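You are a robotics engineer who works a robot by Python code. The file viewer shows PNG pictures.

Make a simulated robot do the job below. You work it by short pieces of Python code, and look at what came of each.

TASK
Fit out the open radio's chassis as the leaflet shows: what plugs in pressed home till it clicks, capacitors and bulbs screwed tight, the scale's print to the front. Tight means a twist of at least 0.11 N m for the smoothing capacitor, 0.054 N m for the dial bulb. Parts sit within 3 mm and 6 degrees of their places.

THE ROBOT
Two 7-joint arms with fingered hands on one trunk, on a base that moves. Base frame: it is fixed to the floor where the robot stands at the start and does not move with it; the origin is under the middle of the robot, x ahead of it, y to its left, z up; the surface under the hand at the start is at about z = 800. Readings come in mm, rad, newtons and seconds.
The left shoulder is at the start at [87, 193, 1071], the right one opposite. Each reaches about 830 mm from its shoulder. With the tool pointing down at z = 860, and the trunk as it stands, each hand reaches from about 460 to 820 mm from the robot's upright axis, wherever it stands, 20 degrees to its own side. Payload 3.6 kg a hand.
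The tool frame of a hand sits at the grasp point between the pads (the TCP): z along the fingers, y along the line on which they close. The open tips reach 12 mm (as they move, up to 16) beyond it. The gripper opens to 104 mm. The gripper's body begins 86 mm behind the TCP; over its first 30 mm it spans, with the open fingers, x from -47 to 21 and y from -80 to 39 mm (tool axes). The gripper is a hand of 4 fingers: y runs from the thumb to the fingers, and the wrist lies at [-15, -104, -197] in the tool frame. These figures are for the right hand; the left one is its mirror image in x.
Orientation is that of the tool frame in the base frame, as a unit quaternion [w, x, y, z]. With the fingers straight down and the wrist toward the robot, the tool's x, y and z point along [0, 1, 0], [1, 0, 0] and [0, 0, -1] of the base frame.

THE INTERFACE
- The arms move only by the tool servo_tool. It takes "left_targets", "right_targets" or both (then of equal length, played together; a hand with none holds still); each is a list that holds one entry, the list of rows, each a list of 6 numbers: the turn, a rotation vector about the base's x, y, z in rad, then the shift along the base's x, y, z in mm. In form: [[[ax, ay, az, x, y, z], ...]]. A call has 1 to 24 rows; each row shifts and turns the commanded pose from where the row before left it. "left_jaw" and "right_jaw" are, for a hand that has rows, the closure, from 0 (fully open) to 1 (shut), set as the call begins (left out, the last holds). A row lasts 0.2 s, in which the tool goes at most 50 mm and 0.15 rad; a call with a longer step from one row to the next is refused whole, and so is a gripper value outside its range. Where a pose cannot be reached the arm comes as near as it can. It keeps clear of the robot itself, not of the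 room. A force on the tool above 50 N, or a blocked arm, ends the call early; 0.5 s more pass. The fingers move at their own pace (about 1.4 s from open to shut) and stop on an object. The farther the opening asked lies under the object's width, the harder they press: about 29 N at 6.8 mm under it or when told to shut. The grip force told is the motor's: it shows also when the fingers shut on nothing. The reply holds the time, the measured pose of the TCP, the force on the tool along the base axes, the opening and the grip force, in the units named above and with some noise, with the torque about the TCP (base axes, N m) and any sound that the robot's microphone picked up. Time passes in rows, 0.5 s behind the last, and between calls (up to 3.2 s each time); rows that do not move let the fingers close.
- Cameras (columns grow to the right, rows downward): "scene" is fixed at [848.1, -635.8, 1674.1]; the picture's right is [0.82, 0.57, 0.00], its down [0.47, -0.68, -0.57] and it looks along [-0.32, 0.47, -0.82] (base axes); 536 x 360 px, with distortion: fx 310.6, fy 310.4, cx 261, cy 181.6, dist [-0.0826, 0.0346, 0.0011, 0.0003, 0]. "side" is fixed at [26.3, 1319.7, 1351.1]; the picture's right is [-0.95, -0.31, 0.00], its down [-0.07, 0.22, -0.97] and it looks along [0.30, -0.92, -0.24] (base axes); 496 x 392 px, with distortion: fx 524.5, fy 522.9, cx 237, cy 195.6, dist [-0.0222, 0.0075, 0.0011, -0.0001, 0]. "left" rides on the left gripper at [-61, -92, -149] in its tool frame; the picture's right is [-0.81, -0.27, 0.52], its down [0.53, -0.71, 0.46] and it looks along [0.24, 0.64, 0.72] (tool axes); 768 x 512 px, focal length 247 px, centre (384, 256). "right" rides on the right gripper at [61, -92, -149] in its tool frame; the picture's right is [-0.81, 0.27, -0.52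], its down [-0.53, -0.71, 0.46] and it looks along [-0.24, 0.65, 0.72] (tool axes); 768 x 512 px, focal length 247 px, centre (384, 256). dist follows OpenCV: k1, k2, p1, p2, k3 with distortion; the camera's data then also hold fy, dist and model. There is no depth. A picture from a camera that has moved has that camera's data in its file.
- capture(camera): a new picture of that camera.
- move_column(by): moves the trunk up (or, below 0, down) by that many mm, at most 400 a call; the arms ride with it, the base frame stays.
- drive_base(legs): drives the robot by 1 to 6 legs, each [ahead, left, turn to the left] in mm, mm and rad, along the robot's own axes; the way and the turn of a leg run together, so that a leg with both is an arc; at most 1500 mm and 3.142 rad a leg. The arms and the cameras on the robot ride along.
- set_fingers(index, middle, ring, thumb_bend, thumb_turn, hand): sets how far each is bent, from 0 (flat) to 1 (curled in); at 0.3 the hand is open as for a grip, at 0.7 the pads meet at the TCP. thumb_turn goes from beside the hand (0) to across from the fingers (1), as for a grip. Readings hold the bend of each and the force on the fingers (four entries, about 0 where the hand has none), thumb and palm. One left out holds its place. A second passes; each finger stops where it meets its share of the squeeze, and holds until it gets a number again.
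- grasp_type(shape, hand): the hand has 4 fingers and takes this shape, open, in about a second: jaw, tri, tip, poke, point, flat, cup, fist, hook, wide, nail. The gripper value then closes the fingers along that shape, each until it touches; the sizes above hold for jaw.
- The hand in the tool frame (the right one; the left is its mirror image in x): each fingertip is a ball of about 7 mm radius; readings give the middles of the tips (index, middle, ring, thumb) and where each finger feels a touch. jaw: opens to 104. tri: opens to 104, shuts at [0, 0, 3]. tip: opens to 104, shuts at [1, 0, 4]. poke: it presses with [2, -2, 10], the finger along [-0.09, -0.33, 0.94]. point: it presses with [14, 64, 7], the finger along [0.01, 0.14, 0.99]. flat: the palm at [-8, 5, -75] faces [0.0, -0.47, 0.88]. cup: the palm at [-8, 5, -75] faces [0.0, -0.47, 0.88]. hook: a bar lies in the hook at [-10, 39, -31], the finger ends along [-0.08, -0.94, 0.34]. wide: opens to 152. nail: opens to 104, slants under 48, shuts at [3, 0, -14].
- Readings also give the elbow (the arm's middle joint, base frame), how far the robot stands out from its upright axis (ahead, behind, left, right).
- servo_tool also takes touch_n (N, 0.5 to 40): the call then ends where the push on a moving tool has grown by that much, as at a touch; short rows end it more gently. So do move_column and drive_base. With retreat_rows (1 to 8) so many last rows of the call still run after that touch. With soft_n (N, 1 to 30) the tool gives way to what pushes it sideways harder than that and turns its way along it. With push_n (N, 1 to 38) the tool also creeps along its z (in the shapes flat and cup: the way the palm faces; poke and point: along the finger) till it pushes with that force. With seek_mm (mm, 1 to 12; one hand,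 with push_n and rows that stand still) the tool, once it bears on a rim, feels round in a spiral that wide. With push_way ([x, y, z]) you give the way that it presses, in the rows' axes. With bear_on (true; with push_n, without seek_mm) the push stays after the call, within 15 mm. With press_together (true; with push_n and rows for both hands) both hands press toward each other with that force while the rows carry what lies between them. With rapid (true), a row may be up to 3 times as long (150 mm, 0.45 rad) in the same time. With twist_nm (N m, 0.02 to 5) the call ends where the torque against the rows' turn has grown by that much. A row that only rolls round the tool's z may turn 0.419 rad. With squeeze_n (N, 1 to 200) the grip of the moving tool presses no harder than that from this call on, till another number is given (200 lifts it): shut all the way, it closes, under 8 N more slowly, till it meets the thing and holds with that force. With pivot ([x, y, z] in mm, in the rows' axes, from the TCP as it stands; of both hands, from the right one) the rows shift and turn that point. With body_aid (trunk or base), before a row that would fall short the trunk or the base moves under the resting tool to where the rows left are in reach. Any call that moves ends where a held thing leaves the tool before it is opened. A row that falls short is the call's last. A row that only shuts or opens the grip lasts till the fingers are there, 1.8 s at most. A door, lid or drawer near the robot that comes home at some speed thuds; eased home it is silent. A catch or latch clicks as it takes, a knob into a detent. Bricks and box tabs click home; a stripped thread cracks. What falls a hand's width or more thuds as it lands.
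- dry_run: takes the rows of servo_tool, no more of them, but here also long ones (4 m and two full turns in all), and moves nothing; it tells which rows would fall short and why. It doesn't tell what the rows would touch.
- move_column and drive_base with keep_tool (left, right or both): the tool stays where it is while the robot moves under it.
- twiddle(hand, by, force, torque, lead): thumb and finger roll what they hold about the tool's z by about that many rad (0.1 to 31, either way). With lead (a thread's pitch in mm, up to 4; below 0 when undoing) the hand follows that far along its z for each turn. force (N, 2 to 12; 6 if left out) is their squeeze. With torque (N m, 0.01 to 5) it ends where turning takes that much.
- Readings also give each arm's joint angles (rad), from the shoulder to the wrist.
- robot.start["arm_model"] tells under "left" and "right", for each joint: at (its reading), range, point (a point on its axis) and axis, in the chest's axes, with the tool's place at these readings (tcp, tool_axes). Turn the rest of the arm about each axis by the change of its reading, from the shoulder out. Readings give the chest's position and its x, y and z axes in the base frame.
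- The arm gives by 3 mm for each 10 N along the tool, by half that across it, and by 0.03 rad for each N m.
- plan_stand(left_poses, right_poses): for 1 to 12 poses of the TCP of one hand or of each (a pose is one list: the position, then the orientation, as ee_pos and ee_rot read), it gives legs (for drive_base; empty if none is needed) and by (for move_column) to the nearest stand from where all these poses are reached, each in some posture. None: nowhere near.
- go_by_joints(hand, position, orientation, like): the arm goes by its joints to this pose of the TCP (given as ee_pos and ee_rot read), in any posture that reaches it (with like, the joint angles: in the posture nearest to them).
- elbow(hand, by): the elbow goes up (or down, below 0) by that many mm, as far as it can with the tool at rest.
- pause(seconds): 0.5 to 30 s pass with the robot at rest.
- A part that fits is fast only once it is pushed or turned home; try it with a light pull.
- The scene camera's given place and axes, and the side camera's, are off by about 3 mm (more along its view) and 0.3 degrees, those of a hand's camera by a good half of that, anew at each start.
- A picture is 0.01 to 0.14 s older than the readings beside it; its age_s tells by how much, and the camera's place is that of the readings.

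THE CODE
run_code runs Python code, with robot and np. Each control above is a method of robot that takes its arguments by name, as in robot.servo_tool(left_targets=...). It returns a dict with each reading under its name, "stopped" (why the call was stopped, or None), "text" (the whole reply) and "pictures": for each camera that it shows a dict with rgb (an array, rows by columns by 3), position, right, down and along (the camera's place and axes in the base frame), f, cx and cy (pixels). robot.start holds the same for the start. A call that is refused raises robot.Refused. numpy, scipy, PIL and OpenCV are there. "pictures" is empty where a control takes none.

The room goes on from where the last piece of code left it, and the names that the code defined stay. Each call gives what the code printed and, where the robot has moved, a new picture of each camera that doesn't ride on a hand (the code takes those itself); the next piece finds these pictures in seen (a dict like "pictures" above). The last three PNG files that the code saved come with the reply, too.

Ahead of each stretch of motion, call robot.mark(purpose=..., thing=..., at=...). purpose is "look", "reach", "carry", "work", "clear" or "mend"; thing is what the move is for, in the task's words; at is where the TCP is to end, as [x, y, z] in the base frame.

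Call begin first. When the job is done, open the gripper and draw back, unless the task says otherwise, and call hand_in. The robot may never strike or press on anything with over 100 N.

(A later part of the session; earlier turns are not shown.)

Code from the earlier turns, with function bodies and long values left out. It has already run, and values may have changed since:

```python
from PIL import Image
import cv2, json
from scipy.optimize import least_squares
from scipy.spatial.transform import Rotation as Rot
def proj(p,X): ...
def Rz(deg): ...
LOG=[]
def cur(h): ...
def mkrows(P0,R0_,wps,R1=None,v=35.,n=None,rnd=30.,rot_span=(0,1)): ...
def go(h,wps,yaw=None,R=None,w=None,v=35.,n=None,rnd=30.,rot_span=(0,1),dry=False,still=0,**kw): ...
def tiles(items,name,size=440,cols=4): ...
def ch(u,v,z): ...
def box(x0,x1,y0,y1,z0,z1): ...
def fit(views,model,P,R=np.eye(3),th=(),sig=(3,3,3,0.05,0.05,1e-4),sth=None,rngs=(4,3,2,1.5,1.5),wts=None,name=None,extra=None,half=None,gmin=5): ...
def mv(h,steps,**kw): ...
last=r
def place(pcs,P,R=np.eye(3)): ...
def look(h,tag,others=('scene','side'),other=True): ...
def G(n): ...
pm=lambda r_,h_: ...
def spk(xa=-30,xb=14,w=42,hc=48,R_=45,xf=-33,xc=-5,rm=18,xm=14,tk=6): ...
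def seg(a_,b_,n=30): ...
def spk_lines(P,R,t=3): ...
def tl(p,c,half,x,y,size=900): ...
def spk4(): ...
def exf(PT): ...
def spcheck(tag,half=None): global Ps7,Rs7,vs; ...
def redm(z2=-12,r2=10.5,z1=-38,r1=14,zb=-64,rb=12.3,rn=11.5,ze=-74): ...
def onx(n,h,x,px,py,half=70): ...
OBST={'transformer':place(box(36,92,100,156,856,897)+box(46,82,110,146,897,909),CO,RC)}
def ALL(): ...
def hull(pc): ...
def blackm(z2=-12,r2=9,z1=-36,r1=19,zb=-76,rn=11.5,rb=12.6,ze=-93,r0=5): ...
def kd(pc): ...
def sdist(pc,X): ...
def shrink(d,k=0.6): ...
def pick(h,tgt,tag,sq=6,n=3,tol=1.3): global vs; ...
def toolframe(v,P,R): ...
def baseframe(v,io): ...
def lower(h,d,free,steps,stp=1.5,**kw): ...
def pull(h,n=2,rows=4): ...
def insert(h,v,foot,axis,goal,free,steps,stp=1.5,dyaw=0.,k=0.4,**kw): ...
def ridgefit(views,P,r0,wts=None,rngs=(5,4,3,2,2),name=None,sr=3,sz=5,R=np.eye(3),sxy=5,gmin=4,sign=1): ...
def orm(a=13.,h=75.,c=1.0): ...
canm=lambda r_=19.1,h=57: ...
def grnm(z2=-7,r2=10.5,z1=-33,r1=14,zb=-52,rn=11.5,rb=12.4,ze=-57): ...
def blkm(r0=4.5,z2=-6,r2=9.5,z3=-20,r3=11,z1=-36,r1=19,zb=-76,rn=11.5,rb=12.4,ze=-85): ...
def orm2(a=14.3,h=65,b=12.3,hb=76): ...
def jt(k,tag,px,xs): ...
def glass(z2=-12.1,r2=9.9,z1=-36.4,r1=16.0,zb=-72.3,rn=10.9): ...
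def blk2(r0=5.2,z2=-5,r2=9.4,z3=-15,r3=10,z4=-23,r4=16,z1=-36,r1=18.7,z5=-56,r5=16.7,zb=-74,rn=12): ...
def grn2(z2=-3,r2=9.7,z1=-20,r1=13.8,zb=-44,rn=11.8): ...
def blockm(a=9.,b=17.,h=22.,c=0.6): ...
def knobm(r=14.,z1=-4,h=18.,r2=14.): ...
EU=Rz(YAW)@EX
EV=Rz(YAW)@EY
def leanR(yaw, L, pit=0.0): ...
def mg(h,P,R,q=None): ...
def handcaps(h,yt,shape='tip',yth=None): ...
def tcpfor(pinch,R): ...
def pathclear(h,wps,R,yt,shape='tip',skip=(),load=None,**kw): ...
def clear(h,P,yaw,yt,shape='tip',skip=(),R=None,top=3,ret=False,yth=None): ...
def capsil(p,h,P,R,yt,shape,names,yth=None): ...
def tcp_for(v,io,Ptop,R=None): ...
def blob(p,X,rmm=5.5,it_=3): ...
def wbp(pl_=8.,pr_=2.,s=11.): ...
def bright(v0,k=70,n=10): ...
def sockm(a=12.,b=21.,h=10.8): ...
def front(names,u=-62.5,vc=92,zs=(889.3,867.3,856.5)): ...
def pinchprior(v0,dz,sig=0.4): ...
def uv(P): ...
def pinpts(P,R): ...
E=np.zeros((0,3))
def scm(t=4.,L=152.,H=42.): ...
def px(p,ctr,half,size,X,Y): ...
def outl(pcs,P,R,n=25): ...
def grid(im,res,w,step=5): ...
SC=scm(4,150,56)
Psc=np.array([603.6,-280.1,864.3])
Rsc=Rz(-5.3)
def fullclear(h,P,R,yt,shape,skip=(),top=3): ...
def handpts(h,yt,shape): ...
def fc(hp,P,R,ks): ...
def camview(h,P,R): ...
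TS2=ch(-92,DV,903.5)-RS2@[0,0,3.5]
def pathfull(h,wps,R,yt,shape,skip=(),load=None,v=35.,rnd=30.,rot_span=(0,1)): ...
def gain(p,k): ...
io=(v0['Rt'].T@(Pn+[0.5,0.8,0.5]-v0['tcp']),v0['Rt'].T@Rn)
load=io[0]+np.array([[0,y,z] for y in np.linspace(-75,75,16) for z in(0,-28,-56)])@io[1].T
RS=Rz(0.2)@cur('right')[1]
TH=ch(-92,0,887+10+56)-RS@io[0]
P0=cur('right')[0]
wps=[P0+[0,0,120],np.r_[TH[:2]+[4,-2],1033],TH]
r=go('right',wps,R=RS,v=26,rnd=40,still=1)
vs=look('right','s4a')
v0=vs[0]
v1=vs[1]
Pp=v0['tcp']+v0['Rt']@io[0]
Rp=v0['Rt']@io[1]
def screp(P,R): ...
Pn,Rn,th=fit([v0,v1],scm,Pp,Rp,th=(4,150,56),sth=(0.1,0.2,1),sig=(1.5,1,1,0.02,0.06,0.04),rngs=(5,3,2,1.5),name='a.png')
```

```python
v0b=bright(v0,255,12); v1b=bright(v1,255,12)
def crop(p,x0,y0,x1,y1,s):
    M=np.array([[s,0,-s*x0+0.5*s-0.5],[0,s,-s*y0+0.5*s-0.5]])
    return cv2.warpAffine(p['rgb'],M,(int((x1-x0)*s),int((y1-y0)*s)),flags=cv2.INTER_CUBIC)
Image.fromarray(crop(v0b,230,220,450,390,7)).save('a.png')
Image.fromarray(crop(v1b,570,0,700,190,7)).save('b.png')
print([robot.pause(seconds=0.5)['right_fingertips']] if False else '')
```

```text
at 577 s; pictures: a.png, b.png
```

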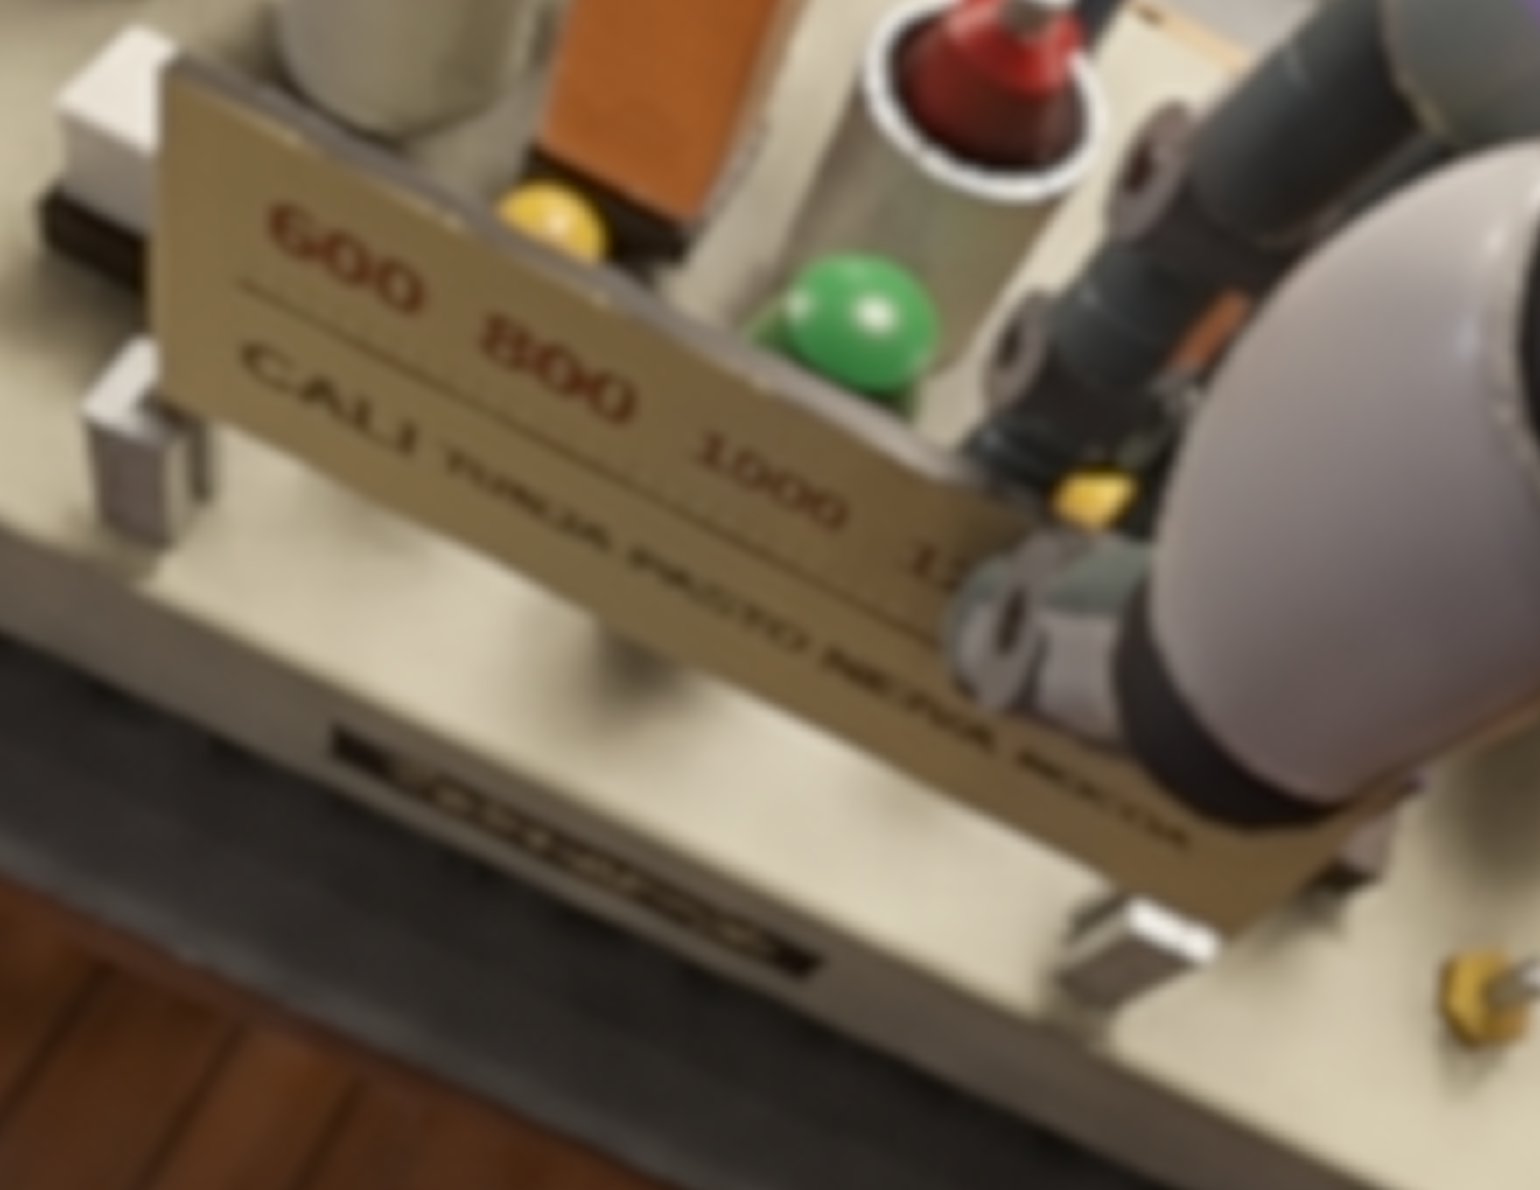

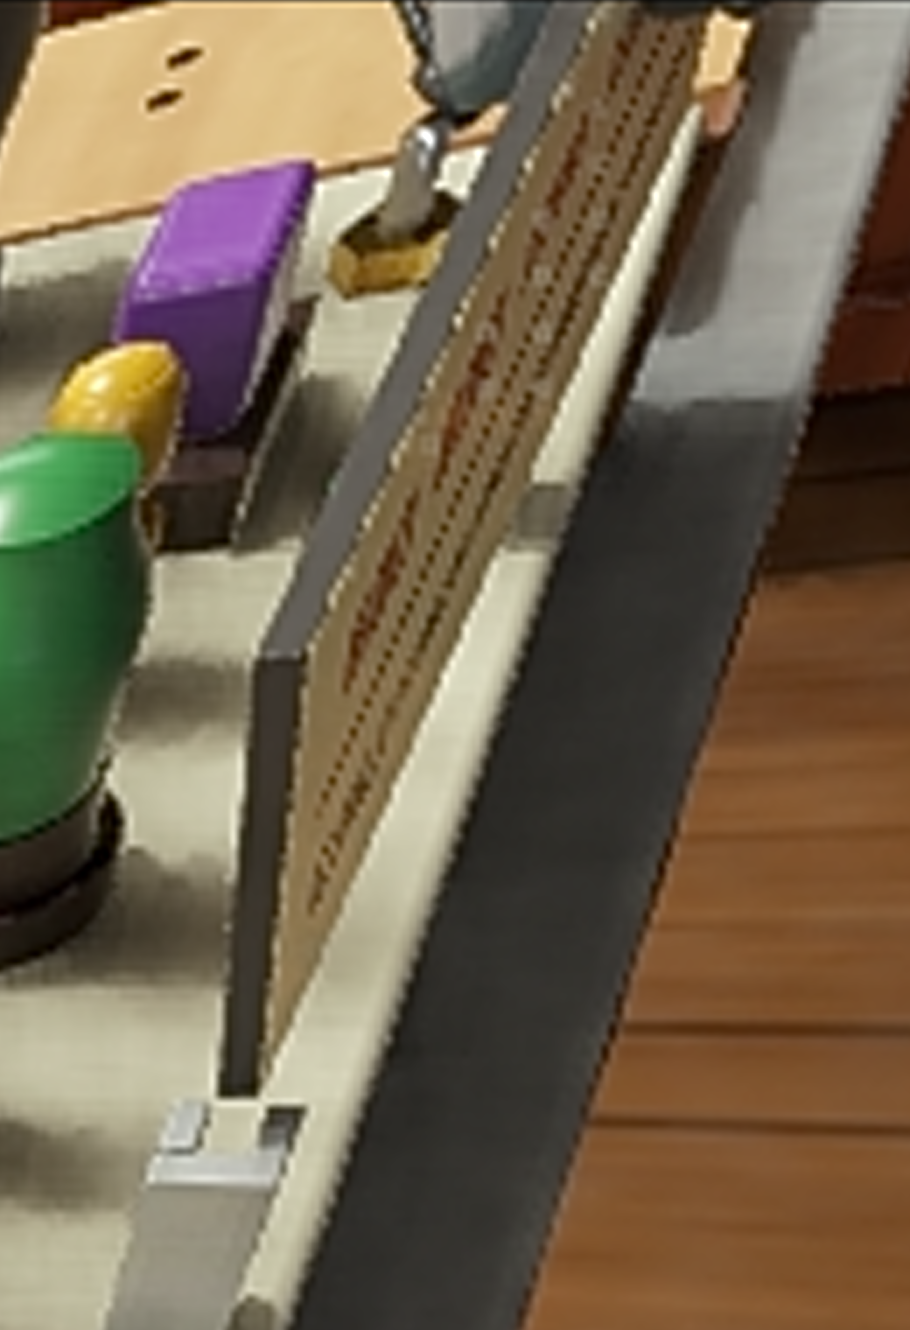

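```python
a=lambda x,y: np.array([230+x/7,220+y/7]); b=lambda x,y: np.array([570+x/7,y/7])
obs=[(v0,a(167,72),(-2,75,0)),(v0,a(160,385),(-2,75,-56)),(v0,a(1228,937),(-2,-75,-56)),(v1,b(305,657),(-2,75,0)),(v1,b(258,657),(2,75,0)),(v1,b(260,1098),(-2,75,-56)),(v1,b(220,1096),(2,75,-56)),(v1,b(697,100),(-2,-75,-56))]
def f(x):
    R=Rot.from_rotvec(x[3:6]).as_matrix()@Rp
    return np.concatenate([proj(p,Pp+x[:3]+R@(np.array(c)*[1,1,x[6]/56]))[0]-q for p,q,c in obs])
s_=least_squares(f,[0,0,0,0,0,0,56.]); print(s_.x,s_.fun.round(1))
P1=Pp+s_.x[:3]; R1=Rot.from_rotvec(s_.x[3:6]).as_matrix()@Rp
def screp(P,R,H=56):
    for s in(1,-1):
        c=P+R@[0,75*s,-H]; print('  corner',s,uv(c).round(2),round(c[2],2))
    Q=Rz(7)@R; print('  yaw rel %.2f  top toward back %.2f  left end up %.2f'%(np.degrees(np.arctan2(-Q[0,1],Q[1,1])),np.degrees(Q[0,2]),np.degrees(Q[2,1])))
screp(P1,R1)
Pn,Rn,th=fit([v0b,v1b],scm,P1,R1,th=(4,150,56),sth=(0.1,0.2,1),sig=(1,1,1,0.02,0.03,0.02),rngs=(2,1.5,1.5),name='a.png'); screp(Pn,Rn,th[2])
print(v0['Rt'].T@(Pn+Rn@[0,-30,-9]-v0['tcp']))
```

```text
[ 4.82 -0.01 -1.05 -0.03  0.14 -0.04 54.34] [-1.2 -0.5 -0.4  0.3  1.5  1.7  0.7 -0.4 -1.   0.8  0.2 -0.8 -0.7 -0.5 -0.6  0.6]
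  corner 1 [-91.83  72.32] 891.93
  corner -1 [-98.85 -77.27] 900.45
  yaw rel -2.65  top toward back 7.22  left end up -3.25
P [ 392.05 -154.02  952.05] axis [0.128, 0.036, 0.991] yaw -9.9 th [  3.95 149.99  54.96] sd [0.11 0.22 0.29] [0.23 0.16 0.05] [0.09 0.2  0.37]
  corner 1 [-91.72  72.25] 893.28
  corner -1 [-98.43 -77.35] 901.87
  yaw rel -2.53  top toward back 7.01  left end up -3.28
[-0.92  0.54  2.71]
at 577 s; pictures: a.png
```

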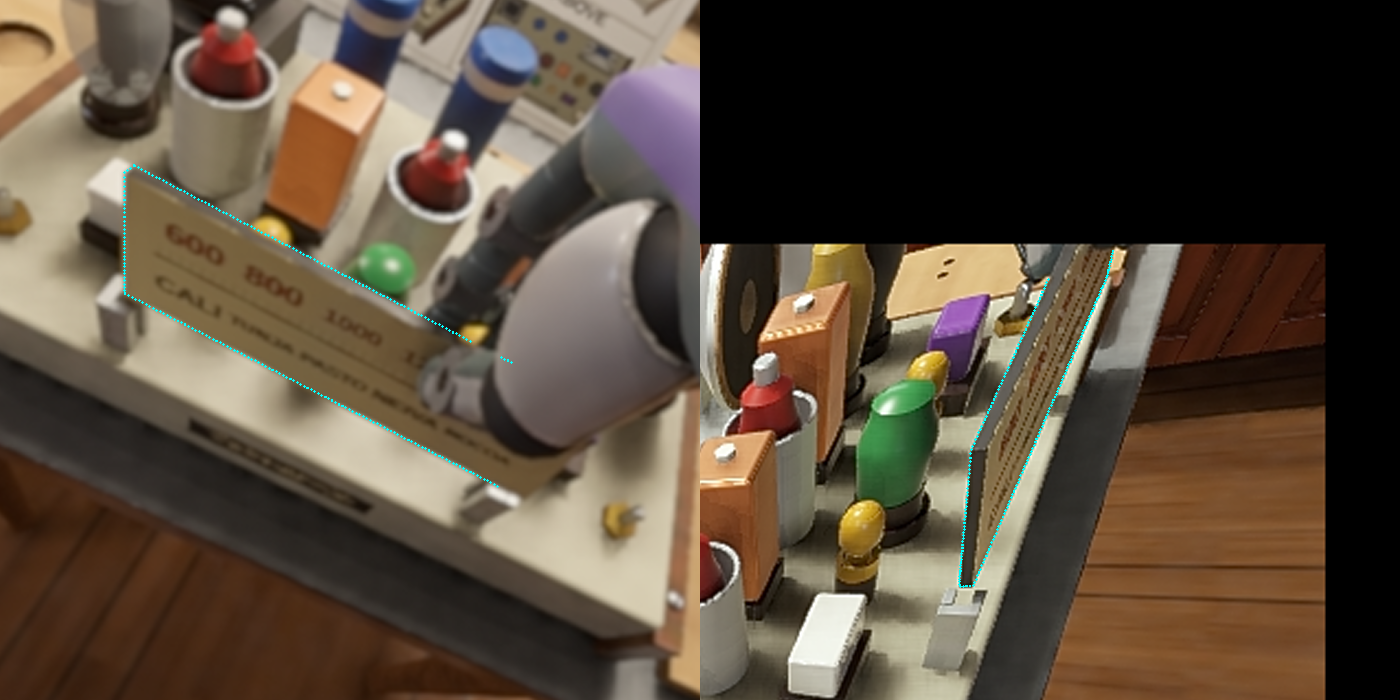

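```python
HS=55.5; SC=scm(4,150,HS)
def scplan(v0,Pn,Rn,lc,roll=-1.5):
    # lc: goal of left-bottom corner (u,v,z); roll: left end up (deg)
    Rg=Rz(-7)@Rot.from_euler('x',roll,degrees=True).as_matrix()
    dR=Rg@Rn.T; c=Pn+Rn@[0,75,-HS]
    return Rot.from_matrix(dR).as_rotvec(),ch(*lc)-c,c-v0['tcp']
rv,dp,piv=scplan(v0,Pn,Rn,(-92,73.5,891)); print(np.degrees(rv),dp,piv)
Rnew=Rot.from_rotvec(rv).as_matrix()@v0['Rt']; Tnew=v0['tcp']+piv+dp-Rot.from_rotvec(rv).as_matrix()@piv
print(Tnew, mg('right',Tnew,Rnew), mg('right',Tnew+[0,0,-38],Rnew))
print(fullclear('right',Tnew+[0,0,-37],Rnew,12,'tri',('scale',)))
rows=mkrows(*cur('right'),[Tnew,Tnew+[0,0,-38]],Rnew,10,8,1,(0,0.3)); print(robot.dry_run(right_targets=[rows])['text'])
print(last['right_joint angles'], [j['range'] for j in robot.start['arm_model']['right']['joints']] if 'joints' in robot.start['arm_model']['right'] else robot.start['arm_model']['right'].keys())
```

```text
[ 0.77 -7.07  2.82] [-0.06  1.29 -1.74] [ 11.92 101.21 -54.92]
[ 383.8  -183.45  942.98] (array([ 2.38,  0.69, -1.58,  2.4 , -2.16,  1.52, -1.31]), np.float64(0.008046291495868406), np.float64(0.11823923219295329)) (array([ 2.31,  0.69, -1.67,  2.41, -2.29,  1.49, -1.26]), np.float64(0.009035800863587113), np.float64(0.10195323835512227))
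[(8.8, 'bulb2', 'middle'), (11.3, 'grnP', 'index'), (23.2, 'chassis', 'middle')]
every row is in reach
right fingertips at the last pose, as now bent (base frame): [[392.0, -173.0, 904.0], [390.0, -192.0, 901.0], [372.0, -218.0, 963.0], [378.0, -181.0, 903.0]]
[2.206, 0.639, -1.34, 2.288, -2.051, 1.681, -1.426] dict_keys(['at', 'range', 'point', 'axis', 'slides', 'tcp', 'tool_axes'])
at 577 s; pictures: scene, side
```

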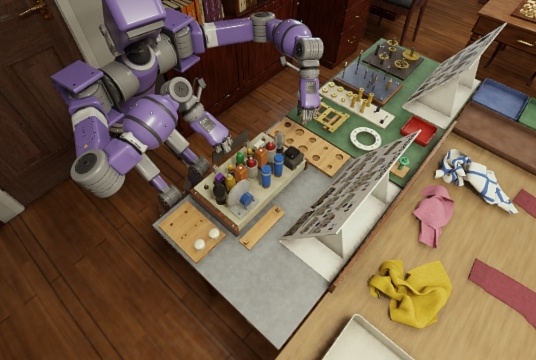

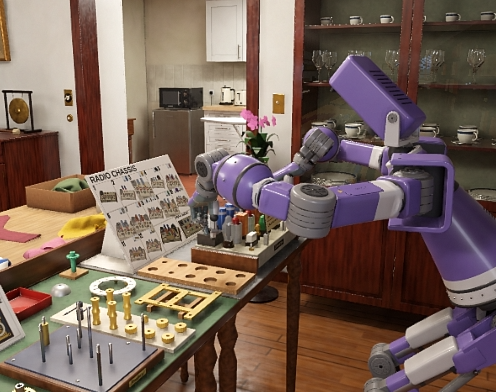

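```python
rv,dp,piv=scplan(v0,Pn,Rn,(-92,73.5,892))
io=(v0['Rt'].T@(Pn-v0['tcp']),v0['Rt'].T@Rn)
r=mv('right',[np.r_[rv*k,dp*k] for k in(0.25,0.45,0.3)],pivot=[float(x) for x in piv],touch_n=4)
def scmeas(tag,pic=True):
    global vs,v0,v1,Pn,Rn,io,v0b,v1b
    vs=look('right',tag,others=()); v0,v1=vs[:2]; v0b=bright(v0,255,8); v1b=bright(v1,255,8)
    Pp=v0['tcp']+v0['Rt']@io[0]; Rp=v0['Rt']@io[1]; print('prior'); screp(Pp,Rp,HS)
    Pn,Rn,th=fit([v0b,v1b],SC,Pp,Rp,sig=(1.5,1.5,1.5,0.03,0.05,0.03),rngs=(4,3,2,1.5,1.5),name='a.png'); screp(Pn,Rn,HS)
    io=(v0['Rt'].T@(Pn-v0['tcp']),v0['Rt'].T@Rn)
scmeas('s5a')
print(r['right_fingertips'])
```

```text
right pos [384.3, -183.3, 943.0] yaw -2.6 z [0.127, 0.189, -0.974] F [-0.4, 0.3, 0.0] M [0.02, -0.01, 0.02] w 1.4 g 17.8 ff [7.4, 7.9, 0.0, 0.1, 15.4, 0.0]
t 578.5 stopped: None | right joints allow a turn about the tool's z of: [4.887, -1.047]
reg right TCP true [ 383.86 -182.68  944.16] d [-0.44  0.62  1.16] toolz [0.127, 0.19, -0.974] yaw -2.7
prior
  corner 1 [-91.9   74.45] 892.53
  corner -1 [-92.35 -75.51] 895.94
  yaw rel -0.14  top toward back 0.14  left end up -1.30
P [ 388.09 -153.44  949.61] axis [-0.002, 0.024, 1.0] yaw -6.3 th [] sd [0.09 0.21 0.22] [0.27 0.13 0.1 ] []
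  corner 1 [-93.02  74.05] 892.37
  corner -1 [-91.17 -75.9 ] 895.89
  yaw rel 0.74  top toward back -0.27  left end up -1.35
[[8.5, 6.9, 4.2], [-11.3, 4.5, 2.9], [-25.1, -4.4, -64.9], [-0.1, -6.9, 2.3]]
at 579 s; pictures: scene, side, a.png
```

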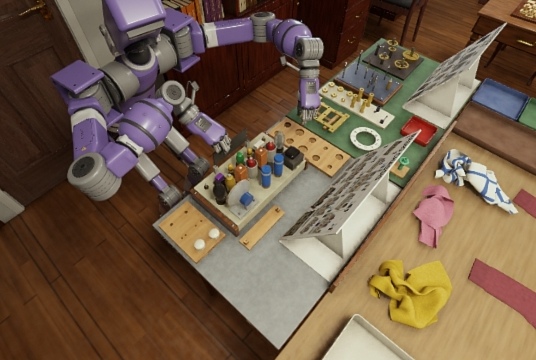

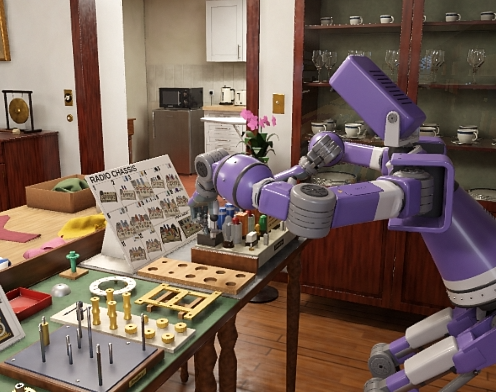

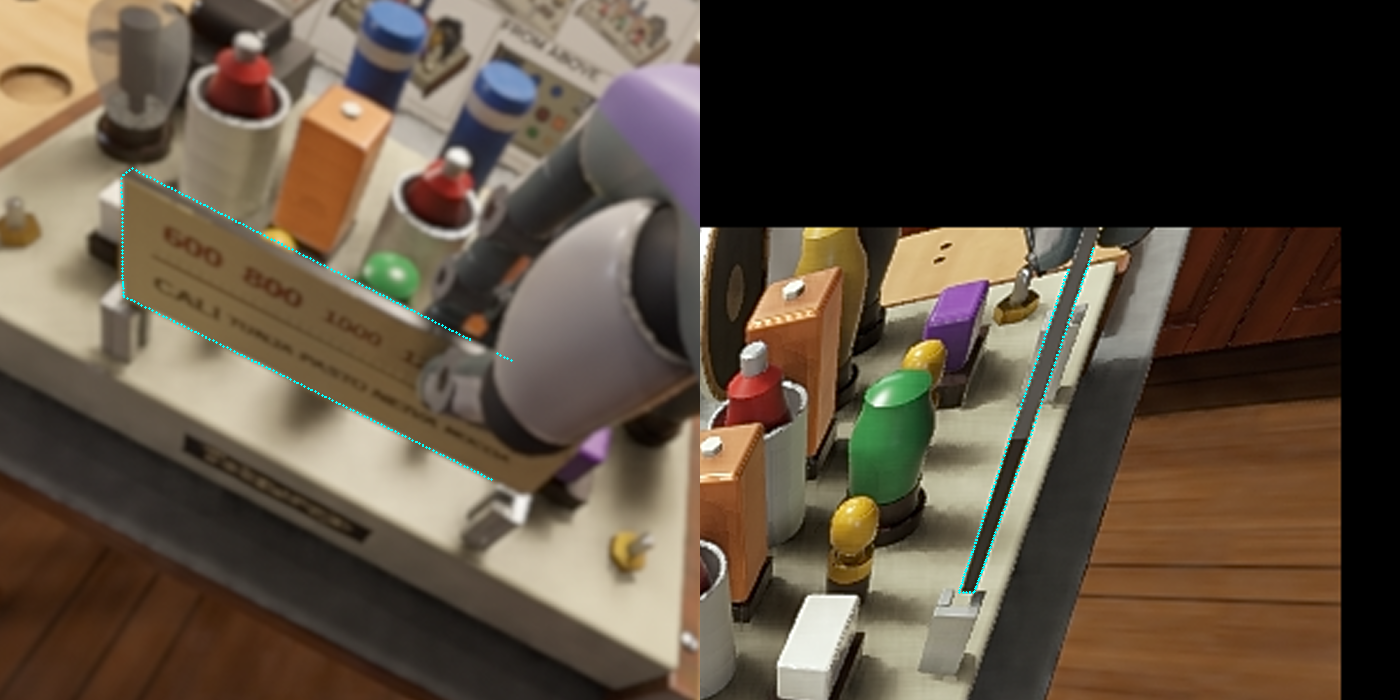

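```python
def poly(pts,n=1.0):
    o=[]
    for a_,b_ in zip(pts,pts[1:]+pts[:1]):
        m=max(2,int(np.linalg.norm(np.array(a_)-b_)/n)); o+=[np.array(a_)+(np.array(b_)-a_)*t for t in np.arange(m)/m]
    return np.array(o)
def posttop(s):
    return poly([ch(u,v*s,887) for u,v in[(-97.8,68.3),(-97.8,79.8),(-86.2,79.8),(-86.2,68.3),(-89.3,68.3),(-89.3,75.7),(-94.7,75.7),(-94.7,68.3)]])
def sccorner(s):
    return Pn+np.vstack([poly([(-2,75*s,-HS),(2,75*s,-HS),(2,60*s,-HS),(-2,60*s,-HS)]),[(-2,75*s,-HS+z) for z in range(20)]])@Rn.T
def scshow():
    it=[]
    for p in(v1b,v0b):
        for s in(1,-1):
            c=ch(-92,75*s,889); it+=[(p,c,20,E),(p,c,20,np.vstack([posttop(s),sccorner(s)]))]
    tiles(it,'a.png',440,4)
scshow()
```

```text
at 579 s; pictures: a.png
```

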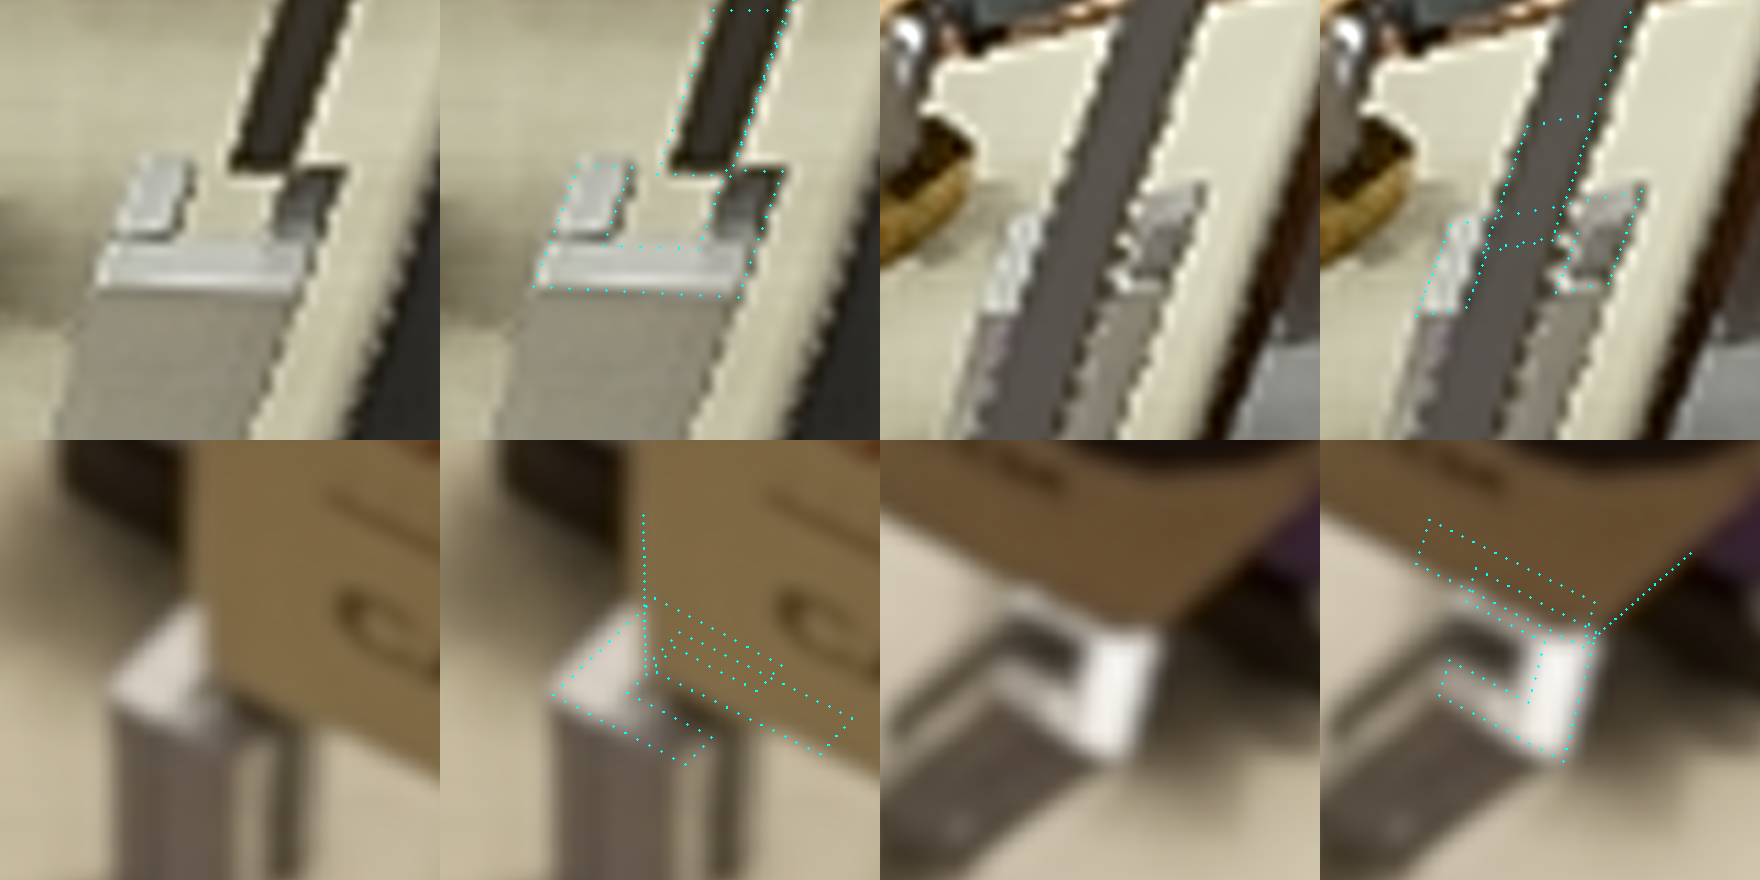

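```python
robot.mark(purpose='work',thing='scale',at=[384.,-183.,906.])
ctr=Pn+Rn@[0,0,-HS]; piv=[float(x) for x in ctr-v0['tcp']]
dy=np.radians(-0.66); d=0.08*EU+0.3*EV
r=mv('right',[(0,0,dy*0.6,d[0]*0.6,d[1]*0.6,-1.2),(0,0,dy*0.4,d[0]*0.4,d[1]*0.4,-1.5),(0,0,-1.3),(0,0,-1.1),(0,0,-1.0),(0,0,-0.9)],pivot=piv,touch_n=2)
scmeas('s6a'); scshow()
```

```text
right pos [385.8, -183.4, 935.3] yaw -3.0 z [0.128, 0.188, -0.974] F [0.1, 1.5, 0.1] M [-0.01, 0.01, 0.0] w 0.4 g 18.2 ff [6.1, 10.1, 0.0, 0.0, 16.3, 0.1]
t 580.1 stopped: None | right joints allow a turn about the tool's z of: [4.887, -1.047]
reg right TCP true [ 384.88 -181.93  936.62] d [-0.92  1.47  1.32] toolz [0.128, 0.188, -0.974] yaw -3.2
prior
  corner 1 [-91.28  74.87] 884.76
  corner -1 [-90.71 -75.08] 888.39
  yaw rel 0.25  top toward back -0.18  left end up -1.39
P [ 388.64 -152.34  941.07] axis [-0.044, -0.051, 0.998] yaw -6.1 th [] sd [0.27 0.38 0.33] [0.32 0.3  0.16] []
  corner 1 [-91.2   79.53] 889.86
  corner -1 [-88.49 -70.21] 881.53
  yaw rel 1.07  top toward back -2.15  left end up 3.18
at 580 s; pictures: scene, side, a.png
```

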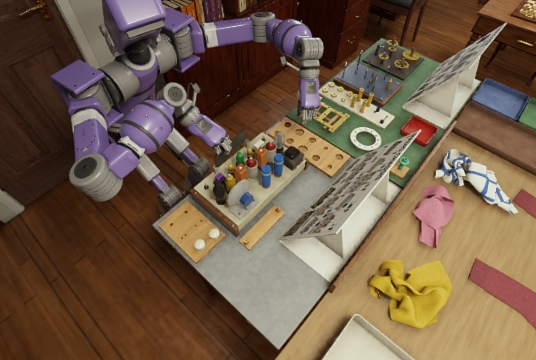

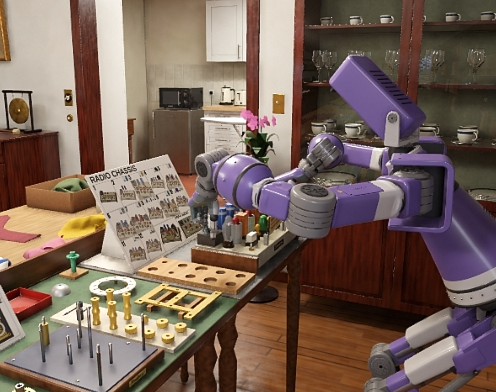

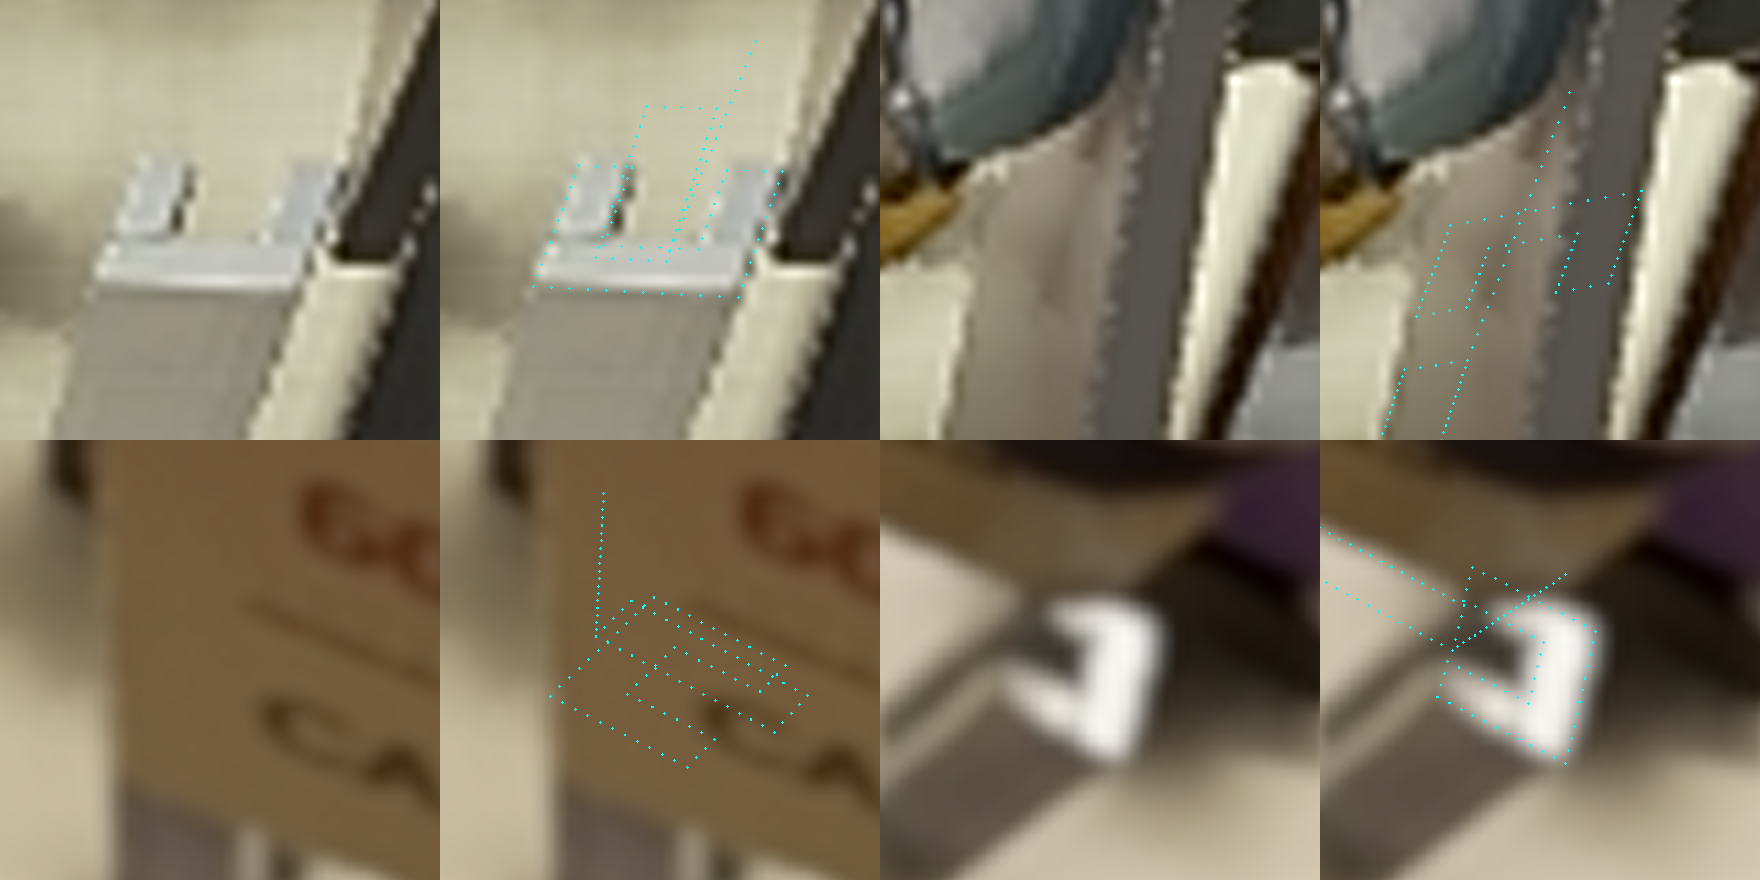

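```python
print(r['text'])
Image.fromarray(crop(v0b,230,220,450,390,7)).save('a.png')
Image.fromarray(crop(v1b,570,0,700,190,7)).save('b.png')
```

```text
clock: 580.1
left_ee_pos: [509.4, 84.1, 928.2]
left_ee_rot: [-0.018, 0.923, 0.381, -0.041]
left_ft_force: [0.4, -0.1, -0.8]
left_moment: [-0.01, -0.01, 0.03]
left_width: 28.0
left_grasp_force: 0.0
left_shape: tip
left_bend: [0.58, 0.93, 0.95, 0.58, 1.0]
left_finger forces: [0.1, 0.1, 0.0, 0.0, 0.1, 0.0]
left_fingertips: [[-0.5, 21.6, 3.0], [8.5, -3.7, -46.8], [24.5, -7.3, -55.4], [0.7, -23.5, 3.1]]
left_joint angles: [2.14, 0.988, -1.33, 1.524, 1.742, -1.234, -0.243]
left_elbow: [208.1, 287.1, 1070.3]
right_ee_pos: [385.8, -183.4, 935.3]
right_ee_rot: [-0.024, 0.717, 0.688, 0.112]
right_ft_force: [0.1, 1.5, 0.1]
right_moment: [-0.01, 0.01, 0.0]
right_width: 0.4
right_grasp_force: 18.2
right_shape: tri
right_bend: [0.7, 0.7, 1.0, 0.69, 1.0]
right_finger forces: [6.1, 10.1, 0.0, 0.0, 16.3, 0.1]
right_fingertips: [[7.6, 6.4, 3.6], [-7.3, 4.7, 4.5], [-25.1, -4.4, -64.9], [0.1, -8.6, 1.9]]
right_touch: [[8.2, 1.5, 3.3], [-6.8, 1.6, 3.5], -, [-0.2, -3.3, 3.2]]
right_joint angles: [2.164, 0.672, -1.386, 2.388, -2.231, 1.648, -1.396]
right_elbow: [268.2, -516.1, 1073.7]
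right joints allow a turn about the tool's z of: [4.887, -1.047]
trunk travel left (down, up): [-300.0, 236.0]
robot x, y, heading: [-78.9, -149.3, 0.002]
stands out: [649.0, 285.0, 506.0, 430.0]
chest position: [-6.1, -149.9, 1080.5]
chest axes: [[0.8257, -0.0033, -0.5641], [0.004, 1.0, 0.0], [0.5641, -0.0023, 0.8257]]
at 580 s; pictures: a.png, b.png
```

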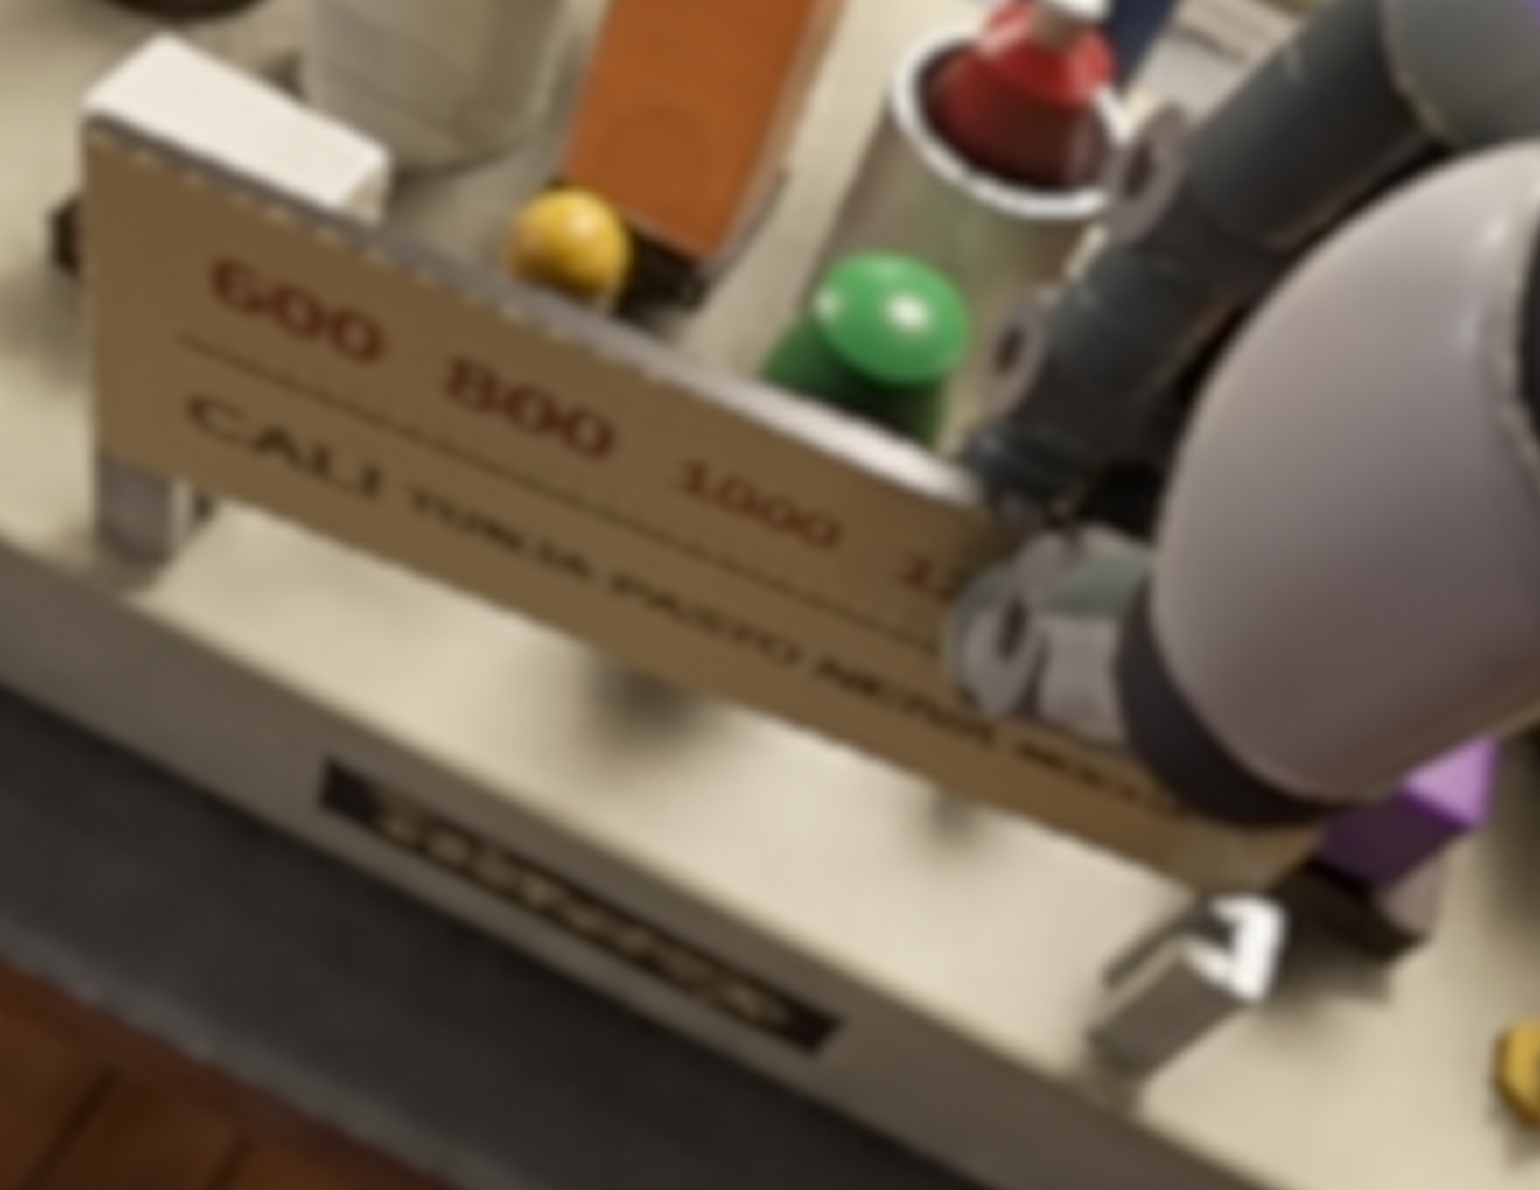

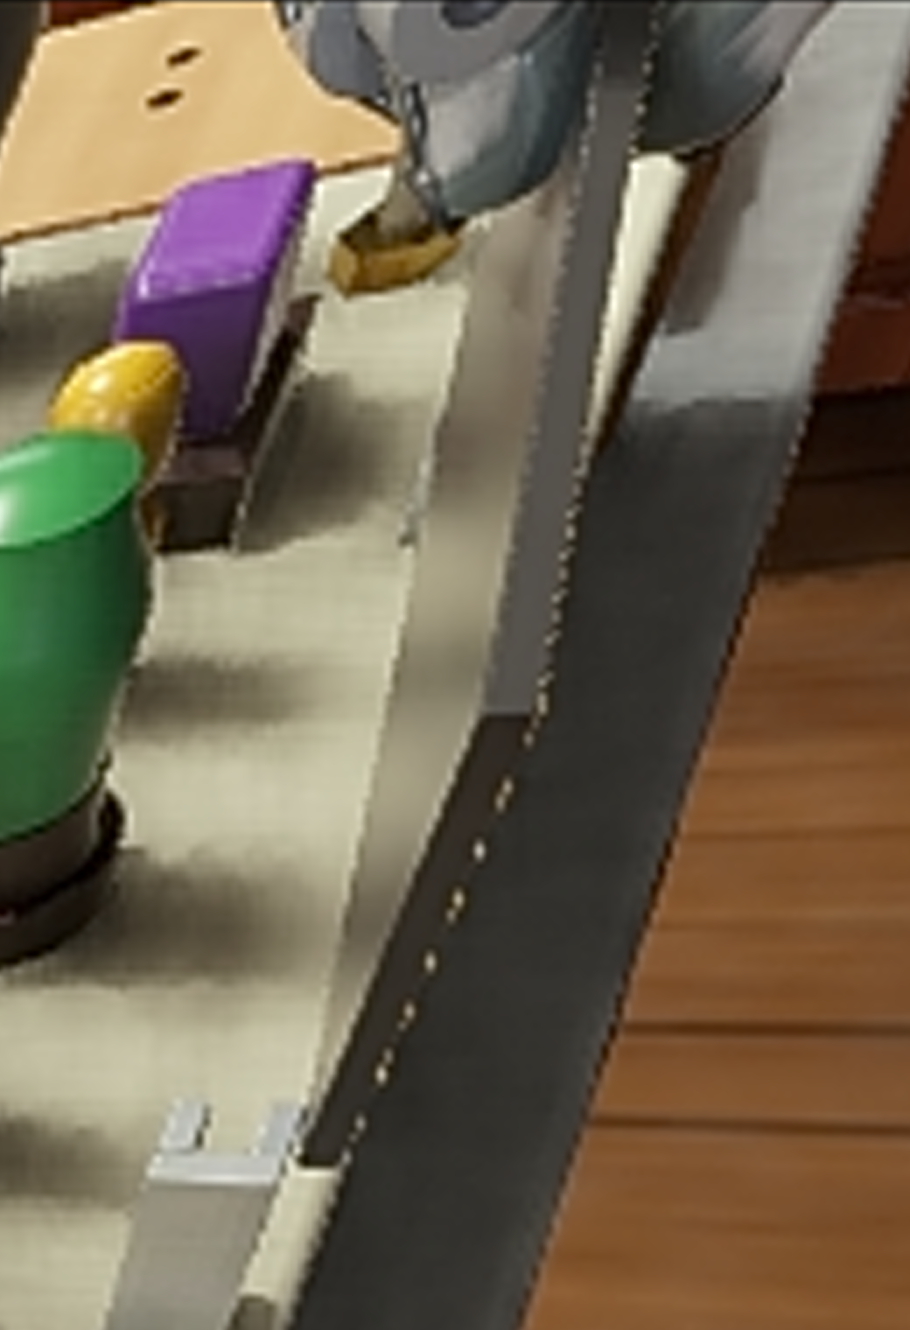

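```python
Pp,Rp=Pn.copy(),Rz(-7)
obs=[(v0,a(84,132),(-2,75,0)),(v0,a(100,452),(-2,75,-56)),(v0,a(1235,912),(-2,-75,-56)),(v1,b(535,715),(-2,75,0)),(v1,b(480,713),(2,75,0)),(v1,b(342,1165),(-2,75,-56)),(v1,b(298,1163),(2,75,-56))]
s_=least_squares(f,[0,0,0,0,0,0,56.],bounds=([-50]*6+[55],[50]*6+[56.01])); print(s_.x,s_.fun.round(1))
P1=Pp+s_.x[:3]; R1=Rot.from_rotvec(s_.x[3:6]).as_matrix()@Rp; screp(P1,R1,HS)
Pn,Rn,th=fit([v0b,v1b],SC,P1,R1,sig=(1,1,1,0.02,0.03,0.02),rngs=(2,1.5,1.5),name='a.png'); screp(Pn,Rn,HS)
print('pinch pt',v0['Rt'].T@(Pn+Rn@[0,-30,-9]-v0['tcp']))
ioOld=io
for t in LOG[-6:]:
    print([l for l in t.split('\n') if l.startswith(('clock','right_bend','right_finger','right_touch','right_width','right_grasp','right_moment'))])
```

```text
[-2.32 -0.07  0.56 -0.01 -0.01  0.1  55.  ] [ 0.3  0.1 -0.3 -0.4  0.6  0.1  0.7 -0.7 -0.6  0.6  0.2  0.2 -0.3  0.6]
  corner 1 [-100.78   75.32] 885.35
  corner -1 [-86.55 -74.  ] 886.92
  yaw rel 5.48  top toward back -0.59  left end up -0.60
P [ 386.21 -151.69  942.52] axis [-0.01, 0.027, 1.0] yaw -1.3 th [] sd [0.09 0.26 0.15] [0.2  0.11 0.08] []
  corner 1 [-101.     75.06] 885.01
  corner -1 [-86.35 -74.16] 889.08
  yaw rel 5.64  top toward back -0.79  left end up -1.55
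pinch pt [-0.4   0.43  2.32]
['clock: 568.2', 'right_moment: [0.01, -0.02, 0.02]', 'right_width: 19.3', 'right_grasp_force: 0.1', 'right_bend: [0.63, 0.63, 0.95, 0.62, 1.0]', 'right_finger forces: [0.1, 0.1, 0.1, 0.1, 0.0, 0.0]', 'right_fingertips: [[9.0, 16.4, 4.5], [-9.4, 16.0, 3.5], [-25.5, -7.3, -54.7], [0.0, -16.8, 2.9]]']
['clock: 569.9', 'right_moment: [0.04, 0.02, 0.04]', 'right_width: 1.5', 'right_grasp_force: 18.7', 'right_bend: [0.7, 0.7, 0.99, 0.69, 1.0]', 'right_finger forces: [7.0, 8.6, 0.1, 0.0, 15.4, 0.0]', 'right_fingertips: [[7.4, 6.3, 2.9], [-8.1, 5.4, 4.4], [-25.0, -7.4, -60.4], [0.7, -8.2, 2.1]]', 'right_touch: [[8.1, 1.0, 2.6], [-8.1, 1.4, 2.6], -, [-0.2, -3.0, 1.6]]']
['clock: 572.5', 'right_moment: [-0.03, 0.02, -0.01]', 'right_width: 1.1', 'right_grasp_force: 18.0', 'right_bend: [0.7, 0.71, 1.0, 0.69, 1.0]', 'right_finger forces: [7.3, 8.8, 0.0, 0.0, 16.0, 0.1]', 'right_fingertips: [[7.9, 5.8, 4.2], [-8.1, 5.4, 4.4], [-25.1, -4.4, -64.9], [0.9, -8.6, 2.2]]', 'right_touch: [[7.8, 2.1, 2.6], [-7.7, 1.0, 2.7], -, [0.2, -3.2, 2.0]]']
['clock: 577.4', 'right_moment: [-0.02, 0.02, 0.03]', 'right_width: 1.6', 'right_grasp_force: 18.1', 'right_bend: [0.7, 0.71, 1.0, 0.69, 1.0]', 'right_finger forces: [7.8, 8.2, 0.0, 0.1, 15.8, 0.0]', 'right_fingertips: [[8.5, 6.9, 4.2], [-11.3, 4.5, 2.9], [-25.1, -4.4, -64.9], [-0.1, -6.9, 2.3]]', 'right_touch: [[9.3, 2.0, 2.8], [-9.8, 0.5, 3.3], -, [0.2, -2.6, 1.8]]']
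['clock: 578.5', 'right_moment: [0.02, -0.01, 0.02]', 'right_width: 1.4', 'right_grasp_force: 17.8', 'right_bend: [0.7, 0.71, 1.0, 0.69, 1.0]', 'right_finger forces: [7.4, 7.9, 0.0, 0.1, 15.4, 0.0]', 'right_fingertips: [[8.5, 6.9, 4.2], [-11.3, 4.5, 2.9], [-25.1, -4.4, -64.9], [-0.1, -6.9, 2.3]]', 'right_touch: [[8.8, 1.7, 3.2], [-11.0, 0.9, 3.1], -, [-0.9, -3.2, 3.1]]']
['clock: 580.1', 'right_moment: [-0.01, 0.01, 0.0]', 'right_width: 0.4', 'right_grasp_force: 18.2', 'right_bend: [0.7, 0.7, 1.0, 0.69, 1.0]', 'right_finger forces: [6.1, 10.1, 0.0, 0.0, 16.3, 0.1]', 'right_fingertips: [[7.6, 6.4, 3.6], [-7.3, 4.7, 4.5], [-25.1, -4.4, -64.9], [0.1, -8.6, 1.9]]', 'right_touch: [[8.2, 1.5, 3.3], [-6.8, 1.6, 3.5], -, [-0.2, -3.3, 3.2]]']
at 580 s; pictures: a.png
```

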